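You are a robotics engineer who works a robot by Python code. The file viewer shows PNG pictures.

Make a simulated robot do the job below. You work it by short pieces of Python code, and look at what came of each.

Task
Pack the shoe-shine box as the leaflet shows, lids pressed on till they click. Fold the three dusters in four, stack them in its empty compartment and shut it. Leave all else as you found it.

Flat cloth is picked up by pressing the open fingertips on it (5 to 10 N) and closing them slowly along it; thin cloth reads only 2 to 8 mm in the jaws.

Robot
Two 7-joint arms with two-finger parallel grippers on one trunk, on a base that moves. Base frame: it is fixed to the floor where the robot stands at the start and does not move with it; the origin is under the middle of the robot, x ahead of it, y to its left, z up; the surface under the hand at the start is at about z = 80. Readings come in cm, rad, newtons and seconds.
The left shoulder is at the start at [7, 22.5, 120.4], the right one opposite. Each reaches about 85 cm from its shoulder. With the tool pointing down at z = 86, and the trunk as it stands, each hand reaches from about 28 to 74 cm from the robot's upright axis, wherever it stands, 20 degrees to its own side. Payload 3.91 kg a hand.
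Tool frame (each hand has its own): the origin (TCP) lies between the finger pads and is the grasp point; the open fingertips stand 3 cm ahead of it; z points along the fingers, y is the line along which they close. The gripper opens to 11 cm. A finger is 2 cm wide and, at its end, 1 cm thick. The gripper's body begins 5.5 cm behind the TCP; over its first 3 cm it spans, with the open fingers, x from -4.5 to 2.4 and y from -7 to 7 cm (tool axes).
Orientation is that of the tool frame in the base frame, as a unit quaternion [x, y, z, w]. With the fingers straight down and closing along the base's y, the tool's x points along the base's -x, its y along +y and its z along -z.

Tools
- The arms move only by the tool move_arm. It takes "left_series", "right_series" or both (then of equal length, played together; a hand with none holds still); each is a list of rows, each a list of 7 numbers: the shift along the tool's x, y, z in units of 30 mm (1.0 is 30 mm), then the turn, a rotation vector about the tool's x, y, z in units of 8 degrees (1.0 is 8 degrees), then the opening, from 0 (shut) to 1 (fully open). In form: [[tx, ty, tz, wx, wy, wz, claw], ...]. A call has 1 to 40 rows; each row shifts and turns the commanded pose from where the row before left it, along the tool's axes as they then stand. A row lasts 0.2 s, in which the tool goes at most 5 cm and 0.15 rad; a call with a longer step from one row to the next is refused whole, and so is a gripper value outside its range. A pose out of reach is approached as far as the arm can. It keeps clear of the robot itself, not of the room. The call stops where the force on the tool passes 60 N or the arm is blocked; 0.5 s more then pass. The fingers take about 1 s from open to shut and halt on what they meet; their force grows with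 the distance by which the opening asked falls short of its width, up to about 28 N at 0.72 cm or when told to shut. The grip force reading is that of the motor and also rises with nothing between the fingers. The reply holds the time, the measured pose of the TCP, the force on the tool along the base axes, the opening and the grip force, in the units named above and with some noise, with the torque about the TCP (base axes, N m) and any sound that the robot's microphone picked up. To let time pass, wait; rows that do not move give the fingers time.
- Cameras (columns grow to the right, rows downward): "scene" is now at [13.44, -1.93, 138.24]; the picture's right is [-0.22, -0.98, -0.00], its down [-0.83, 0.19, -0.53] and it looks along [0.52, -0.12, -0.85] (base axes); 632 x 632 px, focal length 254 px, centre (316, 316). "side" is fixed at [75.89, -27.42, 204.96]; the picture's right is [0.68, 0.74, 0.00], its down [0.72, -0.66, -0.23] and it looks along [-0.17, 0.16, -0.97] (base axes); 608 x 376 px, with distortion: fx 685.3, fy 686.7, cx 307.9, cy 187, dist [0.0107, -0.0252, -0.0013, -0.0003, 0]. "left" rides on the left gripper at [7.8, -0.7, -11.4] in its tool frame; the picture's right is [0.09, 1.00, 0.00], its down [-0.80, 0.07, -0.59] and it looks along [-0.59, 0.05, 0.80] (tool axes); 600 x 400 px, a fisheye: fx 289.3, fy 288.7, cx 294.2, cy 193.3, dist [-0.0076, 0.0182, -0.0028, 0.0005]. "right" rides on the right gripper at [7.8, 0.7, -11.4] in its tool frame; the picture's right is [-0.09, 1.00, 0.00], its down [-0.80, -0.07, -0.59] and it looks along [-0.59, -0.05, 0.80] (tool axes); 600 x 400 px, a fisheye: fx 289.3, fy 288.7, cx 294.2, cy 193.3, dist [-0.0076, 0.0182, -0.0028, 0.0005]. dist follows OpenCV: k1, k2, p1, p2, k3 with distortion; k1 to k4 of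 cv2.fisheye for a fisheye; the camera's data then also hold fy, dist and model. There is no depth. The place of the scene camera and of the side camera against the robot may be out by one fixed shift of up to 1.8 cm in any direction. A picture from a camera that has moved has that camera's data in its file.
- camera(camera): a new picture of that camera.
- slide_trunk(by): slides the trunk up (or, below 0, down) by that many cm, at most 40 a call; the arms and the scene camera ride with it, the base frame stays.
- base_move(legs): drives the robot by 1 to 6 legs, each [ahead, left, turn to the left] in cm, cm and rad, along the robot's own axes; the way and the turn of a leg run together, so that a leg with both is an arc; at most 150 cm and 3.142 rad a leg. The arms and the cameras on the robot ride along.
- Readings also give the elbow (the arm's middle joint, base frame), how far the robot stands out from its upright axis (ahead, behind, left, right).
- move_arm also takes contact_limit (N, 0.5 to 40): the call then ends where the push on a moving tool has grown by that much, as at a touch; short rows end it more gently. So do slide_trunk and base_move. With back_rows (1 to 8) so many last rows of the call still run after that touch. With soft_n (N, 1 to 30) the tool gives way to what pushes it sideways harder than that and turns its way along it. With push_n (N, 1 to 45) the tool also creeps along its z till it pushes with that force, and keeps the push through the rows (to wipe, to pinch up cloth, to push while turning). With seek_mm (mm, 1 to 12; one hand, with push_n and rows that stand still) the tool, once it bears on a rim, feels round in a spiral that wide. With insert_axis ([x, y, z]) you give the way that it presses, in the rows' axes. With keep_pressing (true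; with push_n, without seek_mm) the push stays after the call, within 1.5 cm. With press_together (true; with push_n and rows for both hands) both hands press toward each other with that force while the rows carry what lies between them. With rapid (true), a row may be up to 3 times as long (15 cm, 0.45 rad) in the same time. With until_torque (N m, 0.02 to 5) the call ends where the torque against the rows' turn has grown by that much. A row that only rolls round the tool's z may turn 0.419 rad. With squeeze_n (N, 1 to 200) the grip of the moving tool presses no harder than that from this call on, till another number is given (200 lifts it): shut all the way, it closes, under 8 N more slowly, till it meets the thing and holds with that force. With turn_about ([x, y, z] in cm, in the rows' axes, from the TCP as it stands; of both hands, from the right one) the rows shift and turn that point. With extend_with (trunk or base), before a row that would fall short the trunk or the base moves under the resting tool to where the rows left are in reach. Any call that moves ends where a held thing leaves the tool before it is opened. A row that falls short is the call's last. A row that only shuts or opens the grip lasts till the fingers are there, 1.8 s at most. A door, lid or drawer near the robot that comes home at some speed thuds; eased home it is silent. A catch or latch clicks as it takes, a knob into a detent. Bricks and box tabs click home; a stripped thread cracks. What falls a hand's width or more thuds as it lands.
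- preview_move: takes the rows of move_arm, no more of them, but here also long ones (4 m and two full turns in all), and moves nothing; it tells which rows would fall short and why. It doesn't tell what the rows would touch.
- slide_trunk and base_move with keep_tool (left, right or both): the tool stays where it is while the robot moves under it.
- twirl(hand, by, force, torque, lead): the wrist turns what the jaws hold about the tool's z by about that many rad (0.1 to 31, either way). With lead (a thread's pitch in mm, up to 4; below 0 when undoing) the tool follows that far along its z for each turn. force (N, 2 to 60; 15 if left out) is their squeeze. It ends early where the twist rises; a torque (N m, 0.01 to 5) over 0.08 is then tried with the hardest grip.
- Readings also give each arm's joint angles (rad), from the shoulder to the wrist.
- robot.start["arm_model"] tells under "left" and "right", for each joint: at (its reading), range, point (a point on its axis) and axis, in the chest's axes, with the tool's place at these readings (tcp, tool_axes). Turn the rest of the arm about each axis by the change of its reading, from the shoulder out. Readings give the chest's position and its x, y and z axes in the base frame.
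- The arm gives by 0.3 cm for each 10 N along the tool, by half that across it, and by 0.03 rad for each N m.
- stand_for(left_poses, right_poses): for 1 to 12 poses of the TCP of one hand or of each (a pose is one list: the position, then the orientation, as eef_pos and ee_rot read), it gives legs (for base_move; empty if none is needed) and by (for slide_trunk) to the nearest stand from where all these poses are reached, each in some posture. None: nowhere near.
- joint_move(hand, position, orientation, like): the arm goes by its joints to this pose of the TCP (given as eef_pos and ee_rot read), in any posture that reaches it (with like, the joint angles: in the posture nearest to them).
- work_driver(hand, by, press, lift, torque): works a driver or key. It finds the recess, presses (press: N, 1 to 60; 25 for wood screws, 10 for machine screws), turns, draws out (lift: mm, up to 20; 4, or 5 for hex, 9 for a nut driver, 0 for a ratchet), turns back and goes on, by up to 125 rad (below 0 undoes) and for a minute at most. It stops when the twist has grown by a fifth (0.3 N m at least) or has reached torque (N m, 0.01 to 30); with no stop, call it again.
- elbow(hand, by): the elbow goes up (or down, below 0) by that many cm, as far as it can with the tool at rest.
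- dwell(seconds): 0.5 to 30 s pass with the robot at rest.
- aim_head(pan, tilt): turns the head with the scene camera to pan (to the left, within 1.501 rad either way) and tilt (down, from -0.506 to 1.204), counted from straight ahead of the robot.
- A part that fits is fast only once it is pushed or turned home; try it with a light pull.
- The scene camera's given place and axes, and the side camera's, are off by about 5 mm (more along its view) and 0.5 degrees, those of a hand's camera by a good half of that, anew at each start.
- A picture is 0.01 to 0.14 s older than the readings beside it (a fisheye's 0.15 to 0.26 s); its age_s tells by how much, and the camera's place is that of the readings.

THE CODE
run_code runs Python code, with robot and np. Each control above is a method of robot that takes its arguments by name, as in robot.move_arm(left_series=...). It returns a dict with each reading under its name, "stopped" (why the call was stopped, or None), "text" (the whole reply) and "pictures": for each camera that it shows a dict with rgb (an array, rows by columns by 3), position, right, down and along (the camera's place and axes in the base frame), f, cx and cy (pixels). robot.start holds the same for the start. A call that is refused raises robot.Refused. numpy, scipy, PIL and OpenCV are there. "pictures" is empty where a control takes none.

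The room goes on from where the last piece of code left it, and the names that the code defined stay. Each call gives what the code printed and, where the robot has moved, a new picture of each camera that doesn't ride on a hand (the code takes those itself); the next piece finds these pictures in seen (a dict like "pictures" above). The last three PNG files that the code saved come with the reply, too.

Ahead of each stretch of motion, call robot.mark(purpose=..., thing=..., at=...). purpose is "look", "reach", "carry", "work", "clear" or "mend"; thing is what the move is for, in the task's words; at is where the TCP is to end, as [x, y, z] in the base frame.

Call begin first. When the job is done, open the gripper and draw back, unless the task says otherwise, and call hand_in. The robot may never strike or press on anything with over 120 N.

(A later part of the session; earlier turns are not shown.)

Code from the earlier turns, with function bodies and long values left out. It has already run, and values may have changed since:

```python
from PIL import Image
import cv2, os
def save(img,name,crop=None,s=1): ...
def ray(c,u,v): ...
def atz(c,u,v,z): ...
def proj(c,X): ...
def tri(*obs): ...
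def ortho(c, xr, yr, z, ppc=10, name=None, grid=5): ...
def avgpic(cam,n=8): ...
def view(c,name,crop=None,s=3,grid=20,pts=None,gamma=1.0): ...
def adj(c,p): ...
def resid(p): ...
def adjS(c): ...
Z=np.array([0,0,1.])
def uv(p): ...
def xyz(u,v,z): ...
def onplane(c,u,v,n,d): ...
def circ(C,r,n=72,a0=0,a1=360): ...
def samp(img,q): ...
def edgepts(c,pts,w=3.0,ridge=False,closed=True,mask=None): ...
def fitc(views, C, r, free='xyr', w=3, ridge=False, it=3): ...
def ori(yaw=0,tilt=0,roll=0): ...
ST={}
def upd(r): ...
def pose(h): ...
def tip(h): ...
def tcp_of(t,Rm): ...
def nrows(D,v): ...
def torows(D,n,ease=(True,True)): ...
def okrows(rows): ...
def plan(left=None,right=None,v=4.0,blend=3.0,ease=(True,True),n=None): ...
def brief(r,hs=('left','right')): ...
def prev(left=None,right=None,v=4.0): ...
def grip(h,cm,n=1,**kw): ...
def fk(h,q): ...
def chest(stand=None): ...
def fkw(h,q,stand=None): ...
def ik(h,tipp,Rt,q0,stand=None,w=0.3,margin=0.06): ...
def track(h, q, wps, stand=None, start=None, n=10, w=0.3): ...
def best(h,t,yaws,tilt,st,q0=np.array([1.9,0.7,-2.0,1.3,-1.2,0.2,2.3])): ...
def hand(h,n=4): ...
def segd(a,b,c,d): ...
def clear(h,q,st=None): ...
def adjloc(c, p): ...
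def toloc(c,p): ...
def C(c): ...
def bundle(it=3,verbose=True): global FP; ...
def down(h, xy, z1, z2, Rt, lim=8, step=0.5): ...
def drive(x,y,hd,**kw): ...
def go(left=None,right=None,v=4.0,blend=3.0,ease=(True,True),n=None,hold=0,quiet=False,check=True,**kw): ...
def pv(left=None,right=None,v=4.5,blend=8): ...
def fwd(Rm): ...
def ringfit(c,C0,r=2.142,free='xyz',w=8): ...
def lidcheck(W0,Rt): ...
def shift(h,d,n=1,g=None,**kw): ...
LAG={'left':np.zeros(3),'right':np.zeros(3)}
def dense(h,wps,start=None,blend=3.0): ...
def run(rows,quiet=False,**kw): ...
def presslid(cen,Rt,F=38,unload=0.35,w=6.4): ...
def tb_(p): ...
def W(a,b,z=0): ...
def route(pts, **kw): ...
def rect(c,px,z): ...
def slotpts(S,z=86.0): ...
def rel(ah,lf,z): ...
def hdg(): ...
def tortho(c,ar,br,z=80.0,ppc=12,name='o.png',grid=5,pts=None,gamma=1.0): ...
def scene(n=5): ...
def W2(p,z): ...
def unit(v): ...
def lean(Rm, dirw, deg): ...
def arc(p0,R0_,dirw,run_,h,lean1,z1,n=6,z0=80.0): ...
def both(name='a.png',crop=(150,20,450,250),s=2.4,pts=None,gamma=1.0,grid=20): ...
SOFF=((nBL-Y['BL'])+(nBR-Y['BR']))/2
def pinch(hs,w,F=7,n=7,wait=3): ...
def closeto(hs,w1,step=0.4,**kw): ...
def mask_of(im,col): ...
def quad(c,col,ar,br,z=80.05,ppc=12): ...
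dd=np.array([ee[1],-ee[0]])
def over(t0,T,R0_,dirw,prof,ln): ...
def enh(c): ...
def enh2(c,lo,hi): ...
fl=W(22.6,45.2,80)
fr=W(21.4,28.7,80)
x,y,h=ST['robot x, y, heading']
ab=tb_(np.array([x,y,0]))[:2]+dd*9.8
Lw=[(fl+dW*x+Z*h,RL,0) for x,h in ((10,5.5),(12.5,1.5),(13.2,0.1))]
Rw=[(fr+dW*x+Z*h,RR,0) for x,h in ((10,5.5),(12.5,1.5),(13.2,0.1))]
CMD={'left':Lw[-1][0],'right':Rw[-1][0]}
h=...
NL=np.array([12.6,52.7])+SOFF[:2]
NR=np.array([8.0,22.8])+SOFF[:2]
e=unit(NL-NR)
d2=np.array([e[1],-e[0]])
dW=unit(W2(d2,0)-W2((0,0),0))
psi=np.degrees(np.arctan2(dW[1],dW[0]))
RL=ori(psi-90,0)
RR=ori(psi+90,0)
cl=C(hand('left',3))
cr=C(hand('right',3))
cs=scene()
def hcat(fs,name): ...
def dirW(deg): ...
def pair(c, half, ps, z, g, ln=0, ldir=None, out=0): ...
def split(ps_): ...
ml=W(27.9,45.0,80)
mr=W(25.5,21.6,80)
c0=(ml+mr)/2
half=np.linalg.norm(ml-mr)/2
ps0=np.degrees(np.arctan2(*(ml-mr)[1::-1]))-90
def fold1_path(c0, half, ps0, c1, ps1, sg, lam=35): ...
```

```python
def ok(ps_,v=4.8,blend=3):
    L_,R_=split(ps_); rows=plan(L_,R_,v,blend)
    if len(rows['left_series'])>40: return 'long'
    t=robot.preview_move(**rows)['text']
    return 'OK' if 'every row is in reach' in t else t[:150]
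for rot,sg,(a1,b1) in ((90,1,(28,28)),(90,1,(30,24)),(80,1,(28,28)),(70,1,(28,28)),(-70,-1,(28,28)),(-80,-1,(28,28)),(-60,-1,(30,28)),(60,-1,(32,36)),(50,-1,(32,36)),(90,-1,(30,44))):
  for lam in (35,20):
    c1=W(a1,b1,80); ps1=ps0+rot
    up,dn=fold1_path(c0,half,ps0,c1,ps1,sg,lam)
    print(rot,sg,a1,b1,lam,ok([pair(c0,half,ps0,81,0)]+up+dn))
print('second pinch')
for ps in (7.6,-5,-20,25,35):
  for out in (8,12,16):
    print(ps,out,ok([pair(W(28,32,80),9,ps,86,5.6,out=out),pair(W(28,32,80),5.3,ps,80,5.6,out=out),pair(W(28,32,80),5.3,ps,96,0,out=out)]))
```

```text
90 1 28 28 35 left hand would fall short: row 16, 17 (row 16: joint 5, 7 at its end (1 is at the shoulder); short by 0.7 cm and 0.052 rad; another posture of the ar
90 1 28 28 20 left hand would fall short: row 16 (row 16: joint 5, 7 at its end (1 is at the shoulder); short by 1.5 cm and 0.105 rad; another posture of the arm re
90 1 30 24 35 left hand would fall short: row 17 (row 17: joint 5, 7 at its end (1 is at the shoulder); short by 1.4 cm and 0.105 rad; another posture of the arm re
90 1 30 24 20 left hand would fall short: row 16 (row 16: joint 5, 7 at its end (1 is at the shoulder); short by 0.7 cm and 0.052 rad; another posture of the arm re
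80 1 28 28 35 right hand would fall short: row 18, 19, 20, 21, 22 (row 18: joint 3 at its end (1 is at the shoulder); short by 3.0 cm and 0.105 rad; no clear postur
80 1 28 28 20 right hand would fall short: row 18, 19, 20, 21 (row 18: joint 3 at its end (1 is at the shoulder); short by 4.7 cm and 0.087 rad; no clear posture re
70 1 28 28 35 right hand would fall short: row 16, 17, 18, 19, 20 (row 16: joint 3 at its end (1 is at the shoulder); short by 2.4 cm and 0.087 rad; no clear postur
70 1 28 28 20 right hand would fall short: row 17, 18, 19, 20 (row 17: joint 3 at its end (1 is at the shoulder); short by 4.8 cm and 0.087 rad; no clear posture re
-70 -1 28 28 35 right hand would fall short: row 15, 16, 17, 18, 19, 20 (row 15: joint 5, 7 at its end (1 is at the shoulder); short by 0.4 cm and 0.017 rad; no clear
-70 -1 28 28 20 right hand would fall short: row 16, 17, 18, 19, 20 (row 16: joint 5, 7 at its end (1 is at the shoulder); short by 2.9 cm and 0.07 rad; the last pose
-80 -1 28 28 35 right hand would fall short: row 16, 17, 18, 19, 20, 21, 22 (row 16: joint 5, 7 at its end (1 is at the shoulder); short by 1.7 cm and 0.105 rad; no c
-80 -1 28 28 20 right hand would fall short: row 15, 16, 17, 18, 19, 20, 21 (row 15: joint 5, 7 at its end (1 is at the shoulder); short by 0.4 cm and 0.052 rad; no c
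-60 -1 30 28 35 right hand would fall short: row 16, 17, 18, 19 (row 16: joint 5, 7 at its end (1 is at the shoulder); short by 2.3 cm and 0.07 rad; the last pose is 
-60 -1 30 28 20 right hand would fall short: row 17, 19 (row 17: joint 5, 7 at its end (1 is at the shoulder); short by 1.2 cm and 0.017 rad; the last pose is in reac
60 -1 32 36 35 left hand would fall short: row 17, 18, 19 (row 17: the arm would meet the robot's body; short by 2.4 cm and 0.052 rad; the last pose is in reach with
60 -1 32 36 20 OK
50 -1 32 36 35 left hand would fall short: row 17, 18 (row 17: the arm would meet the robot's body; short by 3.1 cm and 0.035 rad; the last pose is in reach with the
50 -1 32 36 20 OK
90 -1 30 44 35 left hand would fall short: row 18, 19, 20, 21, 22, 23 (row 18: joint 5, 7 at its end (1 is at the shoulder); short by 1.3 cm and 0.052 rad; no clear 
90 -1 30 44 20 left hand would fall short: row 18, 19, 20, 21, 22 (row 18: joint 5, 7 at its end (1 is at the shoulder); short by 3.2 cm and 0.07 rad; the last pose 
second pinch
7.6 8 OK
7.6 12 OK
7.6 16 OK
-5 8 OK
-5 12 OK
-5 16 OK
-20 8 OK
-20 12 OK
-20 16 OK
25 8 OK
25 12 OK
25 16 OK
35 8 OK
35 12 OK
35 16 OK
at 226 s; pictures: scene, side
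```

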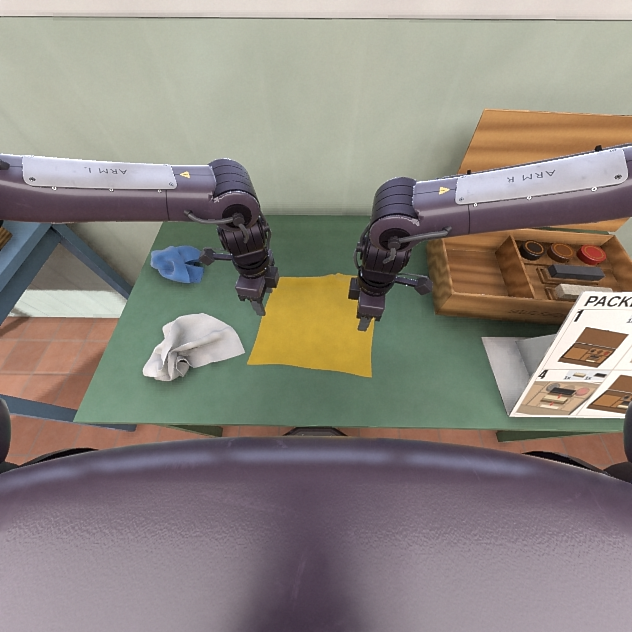

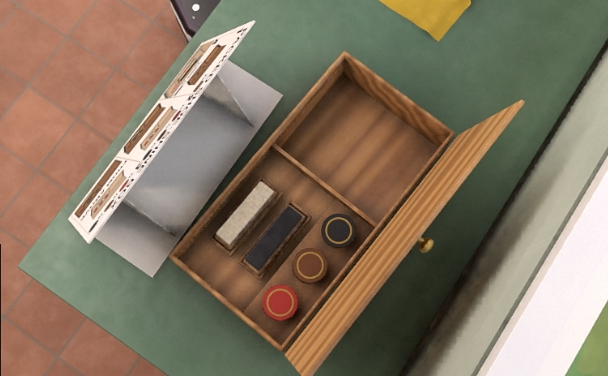

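```python
for rot,sg,(a1,b1) in ((60,-1,(34,38)),(60,-1,(36,40)),(55,-1,(36,38)),(50,-1,(36,38)),(50,-1,(38,38)),(45,-1,(38,38)),(-40,-1,(38,26)),(-35,-1,(38,26)),(-45,-1,(36,24))):
  for lam in (35,28):
    c1=W(a1,b1,80); ps1=ps0+rot
    up,dn=fold1_path(c0,half,ps0,c1,ps1,sg,lam)
    cc=c1+sg*dirW(ps1)*11.5
    print(rot,sg,a1,b1,lam,tb_(cc)[:2],ok([pair(c0,half,ps0,81,0)]+up+dn)[:110])
print('second pinch')
for ps in (-25,-32,-40,50,58):
    out=12
    print(ps,out,ok([pair(W(28,30,80),9,ps,86,5.6,out=out),pair(W(28,30,80),5.3,ps,80,5.6,out=out),pair(W(28,30,80),5.3,ps,96,0,out=out)]))
print('collision test',ok([pair(W(28,30,80),9,7,86,5.6),pair(W(28,30,80),3,7,86,5.6)]))
for hf in (5.3,6,7): print(hf,ok([pair(W(28,30,80),9,7,86,5.6),pair(W(28,30,80),hf,7,86,5.6)]))
```

```text
60 -1 34 38 35 [27.26 28.68] left hand would fall short: row 17, 18, 19 (row 17: the arm would meet the robot's body; short by 1.2 cm and 0
60 -1 34 38 28 [27.26 28.68] left hand would fall short: row 19 (row 19: the arm would meet the robot's body; short by 0.8 cm and 0.0 rad; 
60 -1 36 40 35 [29.26 30.68] left hand would fall short: row 18, 19 (row 18: the arm would meet the robot's body; short by 1.9 cm and 0.017
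60 -1 36 40 28 [29.26 30.68] right hand would fall short: row 13 (row 13: joint 3 at its end (1 is at the shoulder); short by 1.1 cm and 0.
55 -1 36 38 35 [28.48 29.3 ] left hand would fall short: row 18, 19 (row 18: the arm would meet the robot's body; short by 1.7 cm and 0.017
55 -1 36 38 28 [28.48 29.3 ] OK
50 -1 36 38 35 [27.75 29.99] left hand would fall short: row 18 (row 18: the arm would meet the robot's body; short by 1.3 cm and 0.017 rad
50 -1 36 38 28 [27.75 29.99] OK
50 -1 38 38 35 [29.75 29.99] left hand would fall short: row 18 (row 18: the arm would meet the robot's body; short by 0.5 cm and 0.0 rad; 
50 -1 38 38 28 [29.75 29.99] right hand would fall short: row 12 (row 12: joint 3 at its end (1 is at the shoulder); short by 0.6 cm and 0.
45 -1 38 38 35 [29.08 30.74] OK
45 -1 38 38 28 [29.08 30.74] OK
-40 -1 38 26 35 [29.99 34.25] left hand would fall short: row 11 (row 11: joint 3 at its end (1 is at the shoulder); short by 2.5 cm and 0.1
-40 -1 38 26 28 [29.99 34.25] left hand would fall short: row 11 (row 11: joint 3 at its end (1 is at the shoulder); short by 2.2 cm and 0.0
-35 -1 38 26 35 [29.3  33.52] OK
-35 -1 38 26 28 [29.3  33.52] left hand would fall short: row 10 (row 10: joint 3 at its end (1 is at the shoulder); short by 0.8 cm and 0.0
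-45 -1 36 24 35 [28.74 32.92] left hand would fall short: row 11 (row 11: joint 3 at its end (1 is at the shoulder); short by 1.7 cm and 0.0
-45 -1 36 24 28 [28.74 32.92] left hand would fall short: row 11 (row 11: joint 3 at its end (1 is at the shoulder); short by 1.8 cm and 0.0
second pinch
-25 12 OK
-32 12 OK
-40 12 OK
50 12 OK
58 12 OK
collision test right hand would fall short: row 4 (row 4: the arm would meet the other arm; short by 1.0 cm and 0.0 rad; another posture of the arm reaches the last 
5.3 OK
6 OK
7 OK
at 226 s; pictures: scene, side
```

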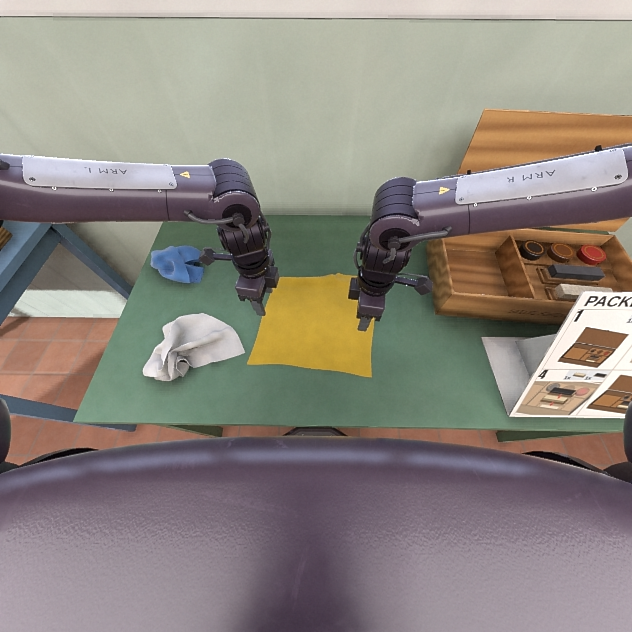

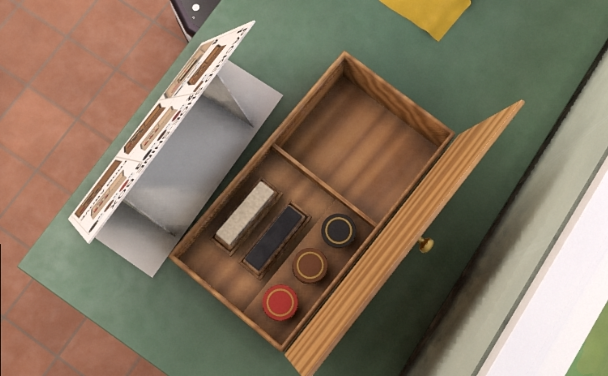

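```python
def go2(ps_,**kw):
    L_,R_=split(ps_); r=go(left=L_,right=R_,**kw)
    CMD['left']=L_[-1][0]; CMD['right']=R_[-1][0]; return r
def setlag(hs=('left','right')):
    for h in hs: LAG[h]=CMD[h]-tip(h)
robot.mark(purpose='reach',thing='yellow duster (middle line)',at=list(tcp_of(ml,RL)))
go2([pair(c0,half,ps0,82,5.4),pair(c0,half,ps0,79.93,5.4)],v=2.2,blend=1.5)
closeto(['left','right'],0)
cl,cr=both('a.png',(170,40,430,250),3.2)
```

```text
left tip [32.08 53.97 80.14] z [ 0.  0. -1.] F [-0.2, -0.2, 9.6] M [0.34, 0.22, 0.03] w 5.29 g 0.0 elb [13.9, 72.5, 122.0]
right tip [35.16 30.71 80.15] z [ 0. -0. -1.] F [0.3, 1.2, 8.0] M [-0.33, -0.12, -0.01] w 5.3 g 0.7 elb [29.8, 6.9, 124.9]
t 227.7 stopped None ["left joints allow a turn about the tool's z of: [4.189, -2.094]", "right joints allow a turn about the tool's z of: [1.745, -4.538]"]
left tip [32.17 53.92 80.16] z [ 0.  0. -1.] F [-0.3, -0.8, 4.6] M [0.2, 0.17, -0.01] w 1.16 g 0.5 elb [13.8, 72.6, 122.0]
right tip [35.21 30.76 80.17] z [-0.  0. -1.] F [-1.3, 1.8, 2.1] M [-0.38, -0.1, 0.07] w 0.77 g 0.1 elb [29.7, 6.8, 124.8]
t 235.3 stopped stopped in row 12 (right hand): the held thing left the tool; the commanded pose is now the measured one ["left joints allow a turn about the tool's z of: [4.189, -2.094]", "right joints allow a turn about the tool's z of: [1.745, -4.538]", 'stopped in row 12 (right hand): the held thing left the tool; the commanded pose is now the measured one']
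at 235 s; pictures: scene, side, a.png
```

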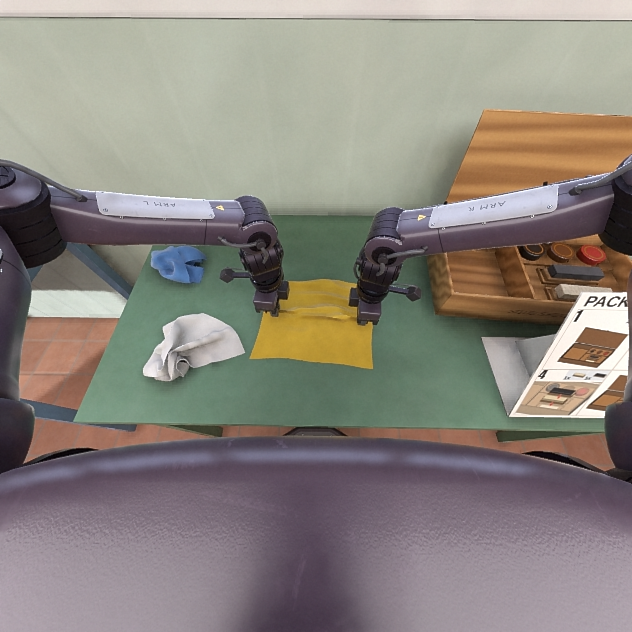

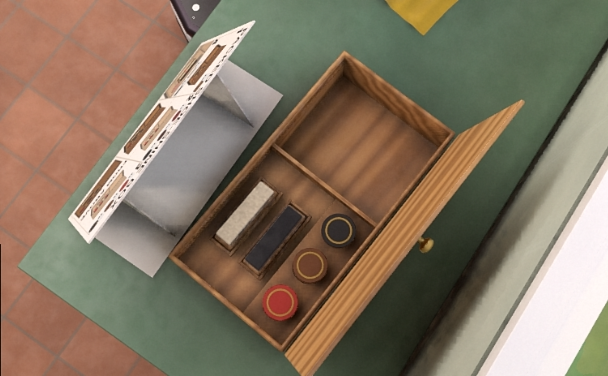

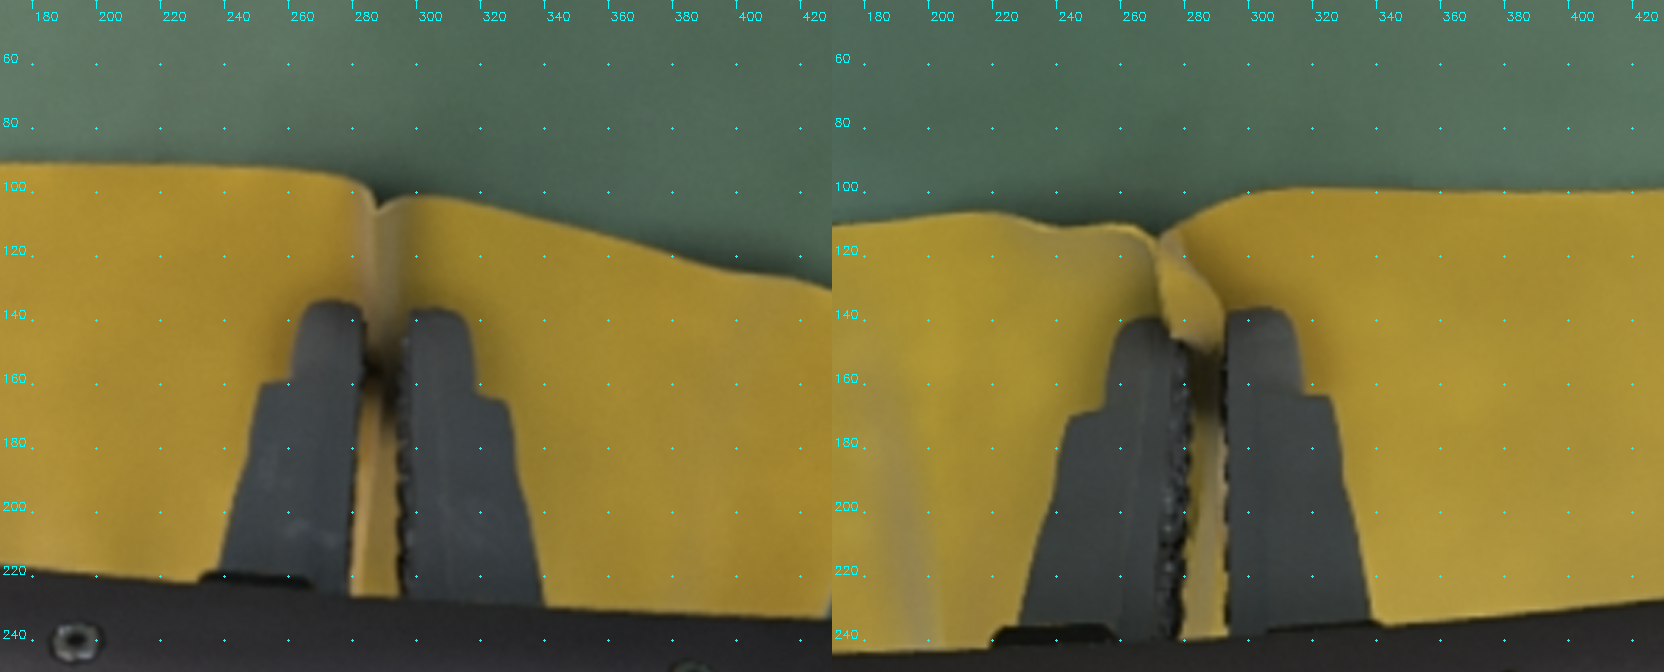

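```python
r=run({'left_series':[[0,0,0,0,0,0,0]],'right_series':[[0,0,0,0,0,0,0]]})
cl,cr=both('a.png',(170,40,430,250),3.2)
cs=scene(); tortho(cs,(5,50),(10,58),80.0,16,'s.png')
```

```text
left tip [32.18 53.92 80.16] z [-0.  0. -1.] F [-0.2, -0.7, 4.3] M [0.21, 0.17, -0.02] w 0.24 g 22.3 elb [13.8, 72.5, 122.0]
right tip [35.21 30.77 80.18] z [-0.  0. -1.] F [-1.1, 2.0, 1.4] M [-0.36, -0.09, 0.08] w 0.26 g 19.8 elb [29.7, 6.8, 124.8]
t 236.2 stopped None ["left joints allow a turn about the tool's z of: [4.189, -2.094]", "right joints allow a turn about the tool's z of: [1.745, -4.538]"]
at 236 s; pictures: scene, side, a.png, s.png
```

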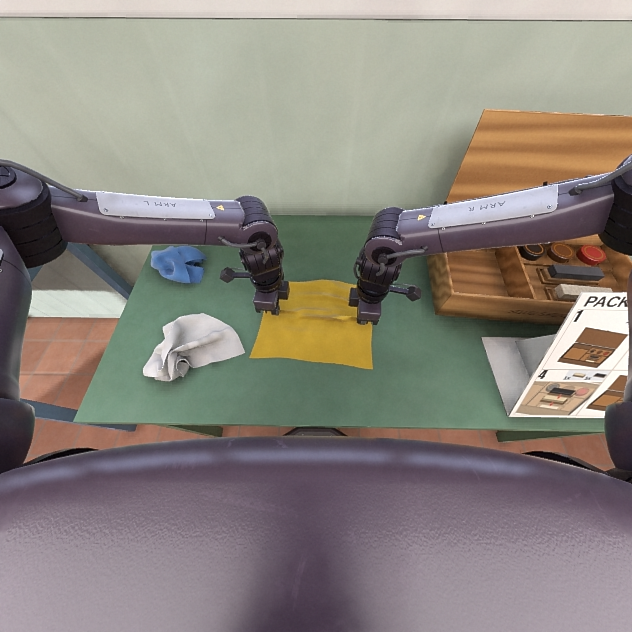

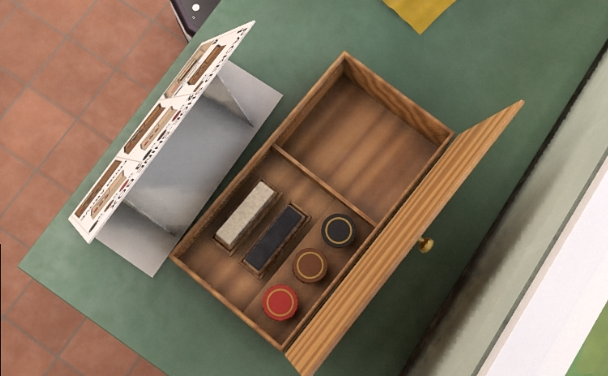

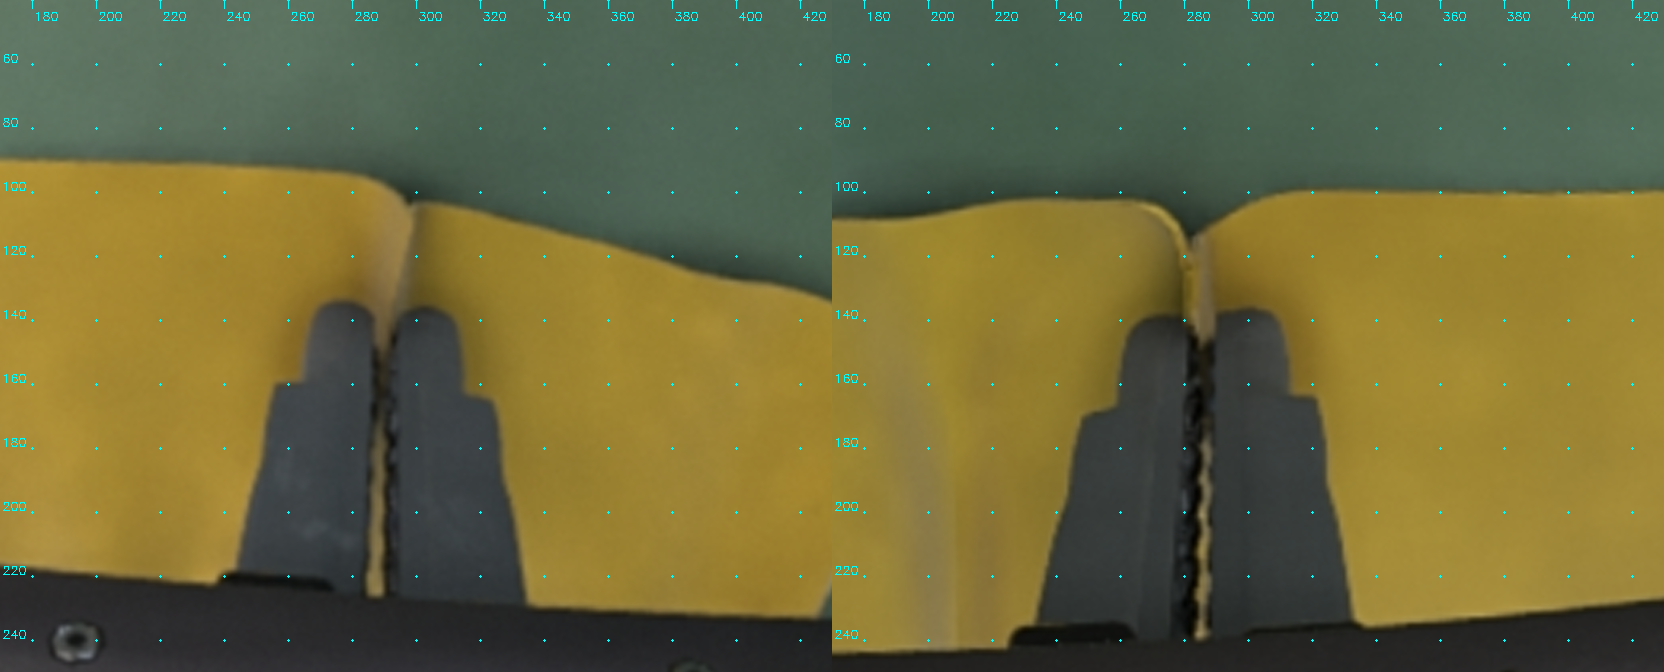

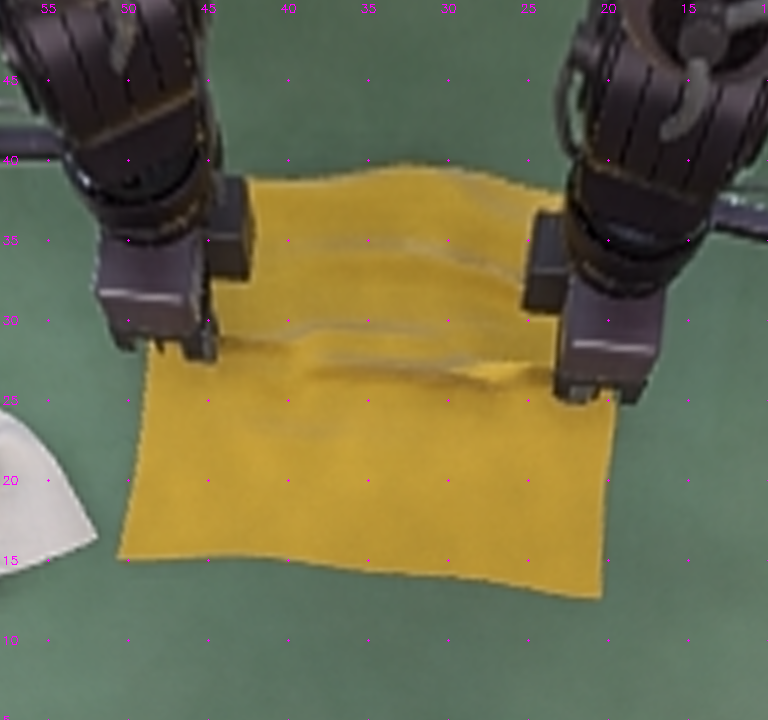

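```python
c1=W(38,38,80); ps1=ps0+45
up,dn=fold1_path(c0,half,ps0,c1,ps1,-1,35)
robot.mark(purpose='work',thing='yellow duster (first fold)',at=list(tcp_of(*dn[-1][0][:2])))
go2(up,v=2.4,blend=4)
cl,cr=both('a.png',(100,0,500,260),2.1)
cs=scene(); view(cs,'s.png',(200,200,440,400),4,0)
```

```text
left tip [34.13 56.78 95.94] z [ 0.01 -0.01 -1.  ] F [-1.0, -0.3, -0.3] M [0.15, -0.03, 0.01] w 0.24 g 21.9 elb [10.7, 73.6, 132.3]
right tip [52.84 42.32 96.11] z [ 0.01  0.   -1.  ] F [-0.7, 2.3, -1.4] M [-0.32, -0.23, -0.1] w 0.26 g 19.4 elb [26.1, 25.3, 128.4]
t 241.1 stopped None ["left joints allow a turn about the tool's z of: [5.061, -1.222]", "right joints allow a turn about the tool's z of: [2.967, -3.316]"]
at 242 s; pictures: scene, side, a.png, s.png
```

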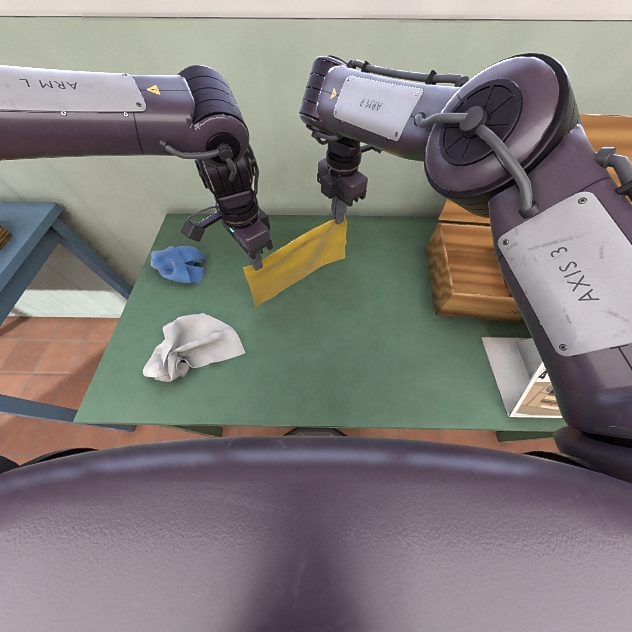

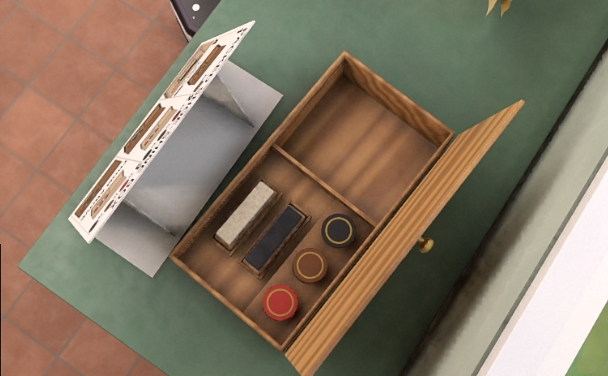

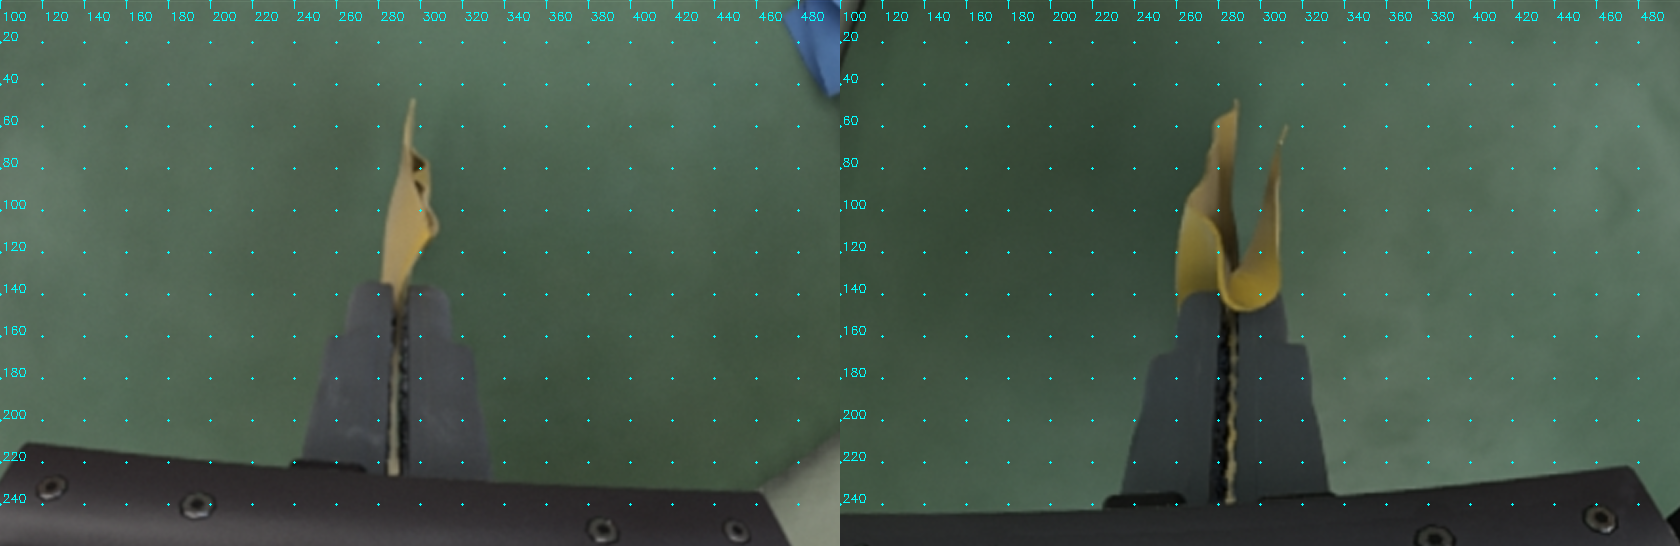

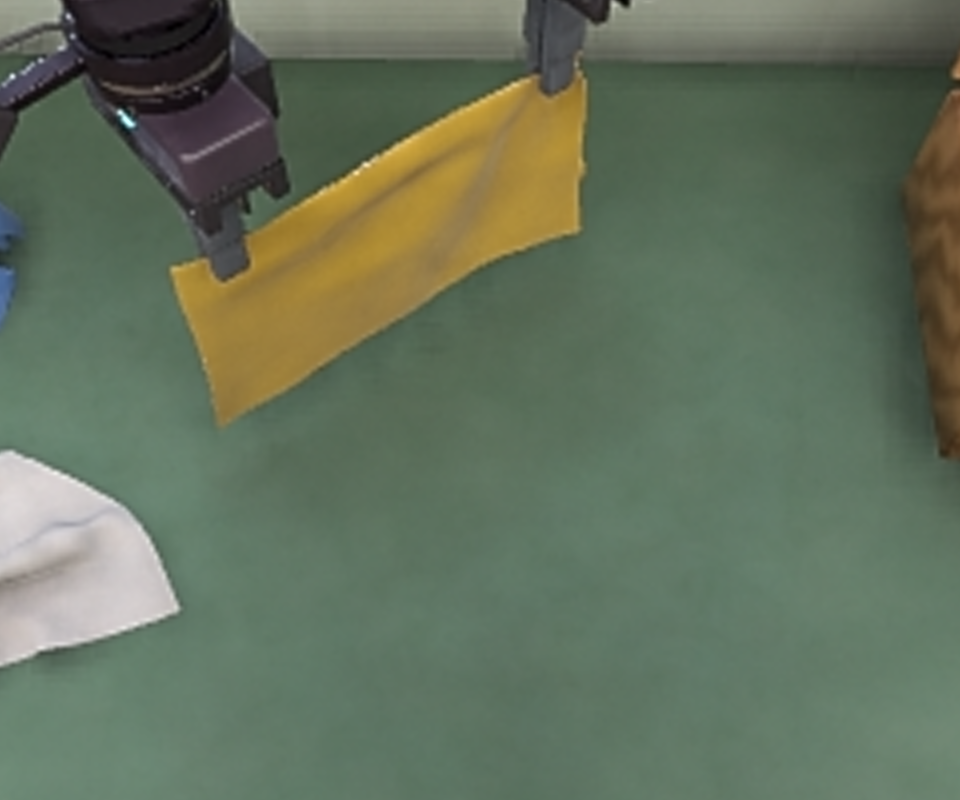

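```python
cl=C(hand('left',8)); cr=C(hand('right',8))
d=dirW(ps1); e=dirW(ps1+90)
pl=[tip('left')+e*3.2-Z*z for z in (-2,0,3,6,9,12)]; pr=[tip('right')-e*3.2-Z*z for z in (-2,0,3,6,9,12)]
print(proj(cl,np.array(pl)),proj(cr,np.array(pr)))
view(enh2(cl,30,230),'_l.png',(260,35,330,155),8,10); view(enh2(cr,20,200),'_r.png',(250,35,320,155),8,10); hcat(['_l.png','_r.png'],'a.png')
sd=avgpic('side',6); view(sd,'s.png',(460,0,540,40),10,0)
```

```text
[[294.6  109.64]
 [294.63  95.79]
 [294.65  80.58]
 [294.66  69.64]
 [294.68  61.41]
 [294.69  55.  ]] [[278.68 113.24]
 [280.64  98.99]
 [282.8   83.63]
 [284.36  72.74]
 [285.54  64.64]
 [286.46  58.39]]
at 242 s; pictures: a.png, s.png
```

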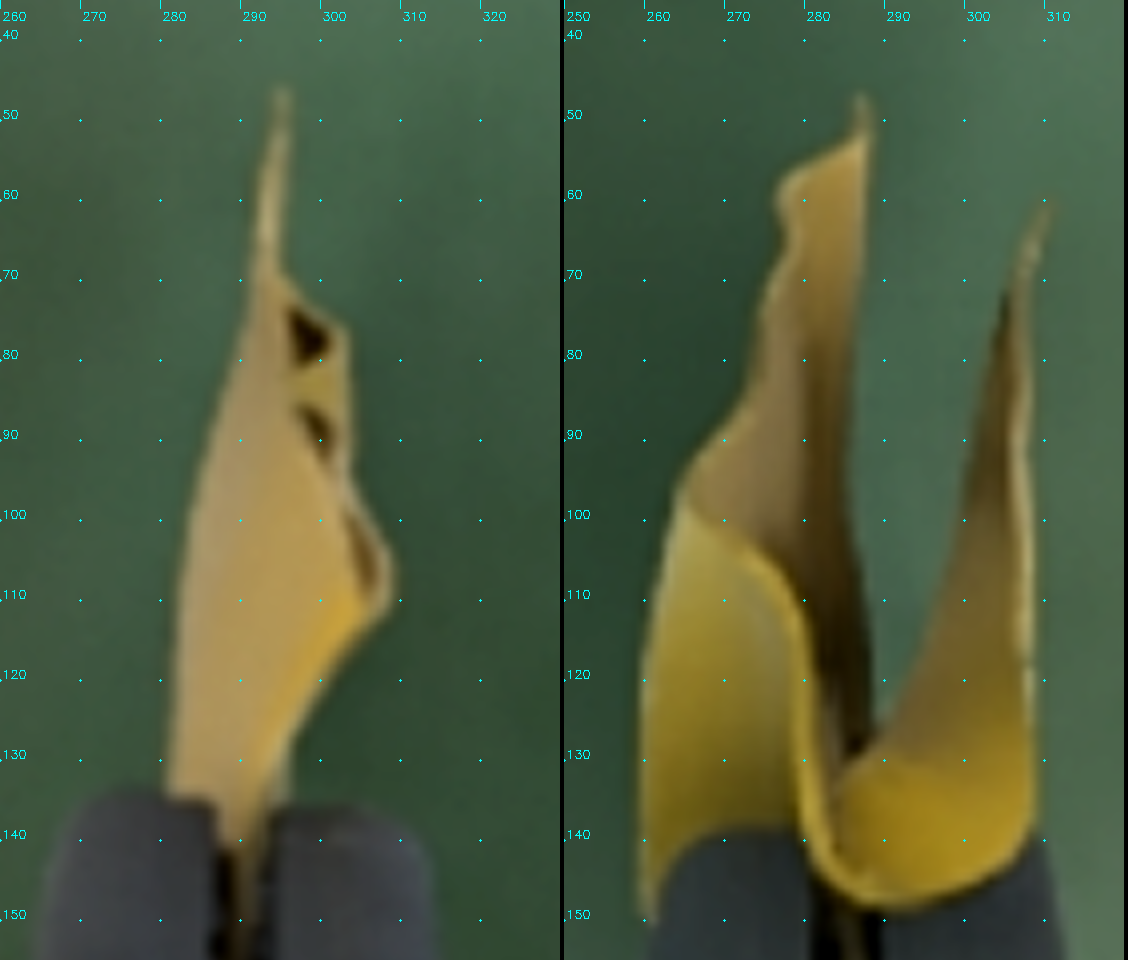

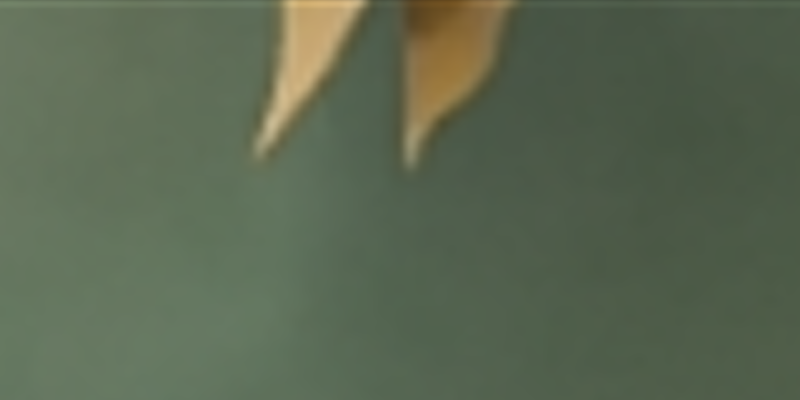

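```python
d=-dirW(ps1)
rel_=[pair(c1+d*16,half,ps1,81.5,1.6,35,-d),pair(c1+d*19,half,ps1,84,1.8,28,-d),pair(c1+d*19,half,ps1,88,3,15,-d)]
print(ok(dn+rel_,v=2.2))
go2(dn,v=1.8,blend=4)
cl,cr=both('a.png',(100,0,500,260),2.1)
cs=scene(); tortho(cs,(5,55),(5,58),80.0,15,'s.png')
```

```text
OK
left tip [24.44 43.87 81.58] z [ 0.34  0.46 -0.82] F [-0.3, -1.3, 2.2] M [0.03, 0.28, -0.04] w 0.24 g 21.9 elb [18.8, 50.8, 125.3]
right tip [43.18 29.72 81.46] z [ 0.34  0.45 -0.82] F [-0.8, 1.9, -0.1] M [-0.06, -0.14, -0.08] w 0.26 g 19.5 elb [24.0, -6.7, 120.6]
t 246.1 stopped None ["left joints allow a turn about the tool's z of: [0.175, -0.175]", "right joints allow a turn about the tool's z of: [3.142, -3.142]"]
at 246 s; pictures: scene, side, a.png, s.png
```

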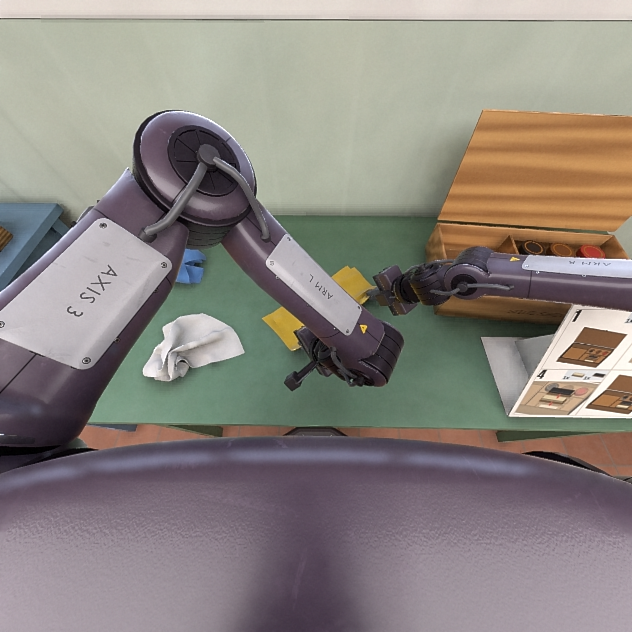

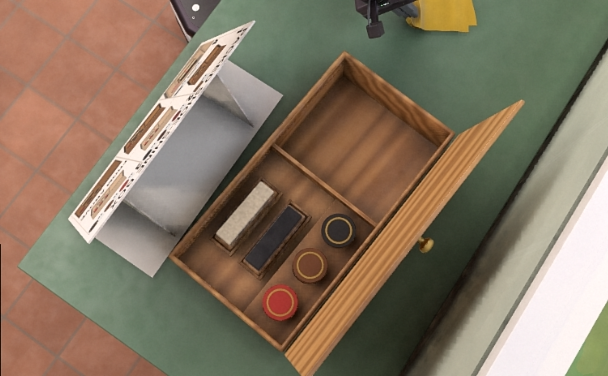

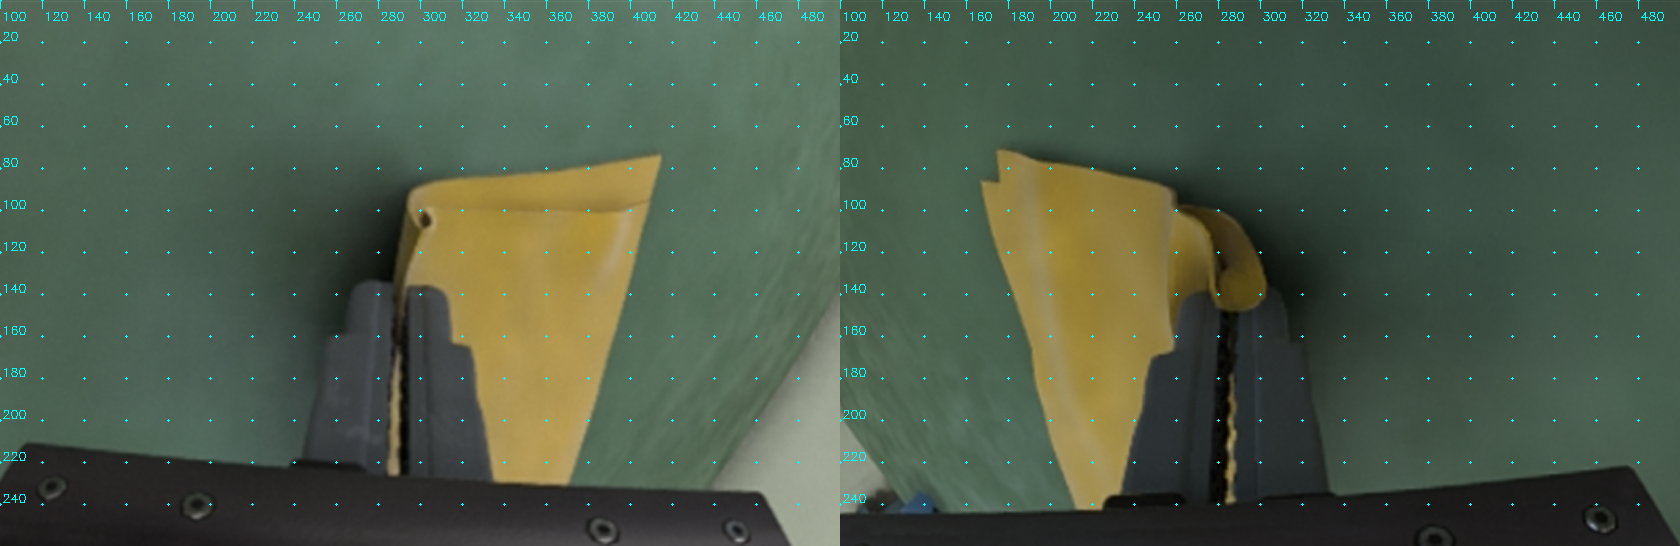

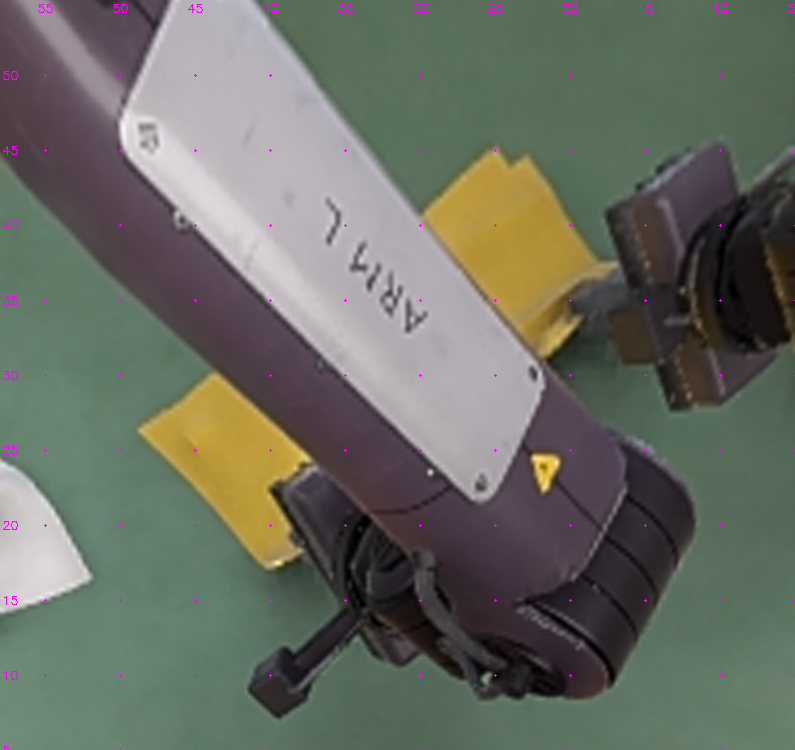

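```python
robot.mark(purpose='clear',thing='yellow duster',at=list(tcp_of(*rel_[-1][0][:2])))
run({'left_series':[[0,0,0,0,0,0,1.6/11]],'right_series':[[0,0,0,0,0,0,1.6/11]]},quiet=True)
cc=c1+d*10.2   # expected centre of the strip
nxt=[pair(c1+d*19,half,ps1,84,1.8,28,-d),pair(c1+d*18,half,ps1,89,3,15,-d),pair(c1+d*13,half,ps1-30,91,4.5,0,out=4),pair(cc,10.5,ps1-60,91,5.4,out=8),pair(cc,9,ps1-90,90,5.4,out=8)]
print(ok(nxt))
go2(nxt,v=3.5,blend=4)
cl=C(hand('left',3)); cr=C(hand('right',3)); cs=scene()
tortho(cs,(8,52),(8,54),80.2,16,'s.png')
tortho(cl,(10,50),(12,52),80.2,18,'_l.png',grid=2); tortho(cr,(10,50),(12,52),80.2,18,'_r.png',grid=2); hcat(['_l.png','_r.png'],'a.png')
```

```text
OK
left tip [42.82 48.68 90.06] z [-0.08 -0.11 -0.99] F [-0.2, -1.4, 2.0] M [0.34, 0.21, -0.09] w 5.24 g 0.0 elb [17.7, 61.8, 129.0]
right tip [31.89 34.3  90.06] z [ 0.09  0.12 -0.99] F [-2.0, 0.5, 0.6] M [-0.17, -0.32, -0.13] w 5.25 g 0.1 elb [28.8, 2.9, 125.0]
t 251.9 stopped None ["left joints allow a turn about the tool's z of: [3.491, -2.967]", "right joints allow a turn about the tool's z of: [0.698, -5.585]"]
at 252 s; pictures: scene, side, s.png, a.png
```

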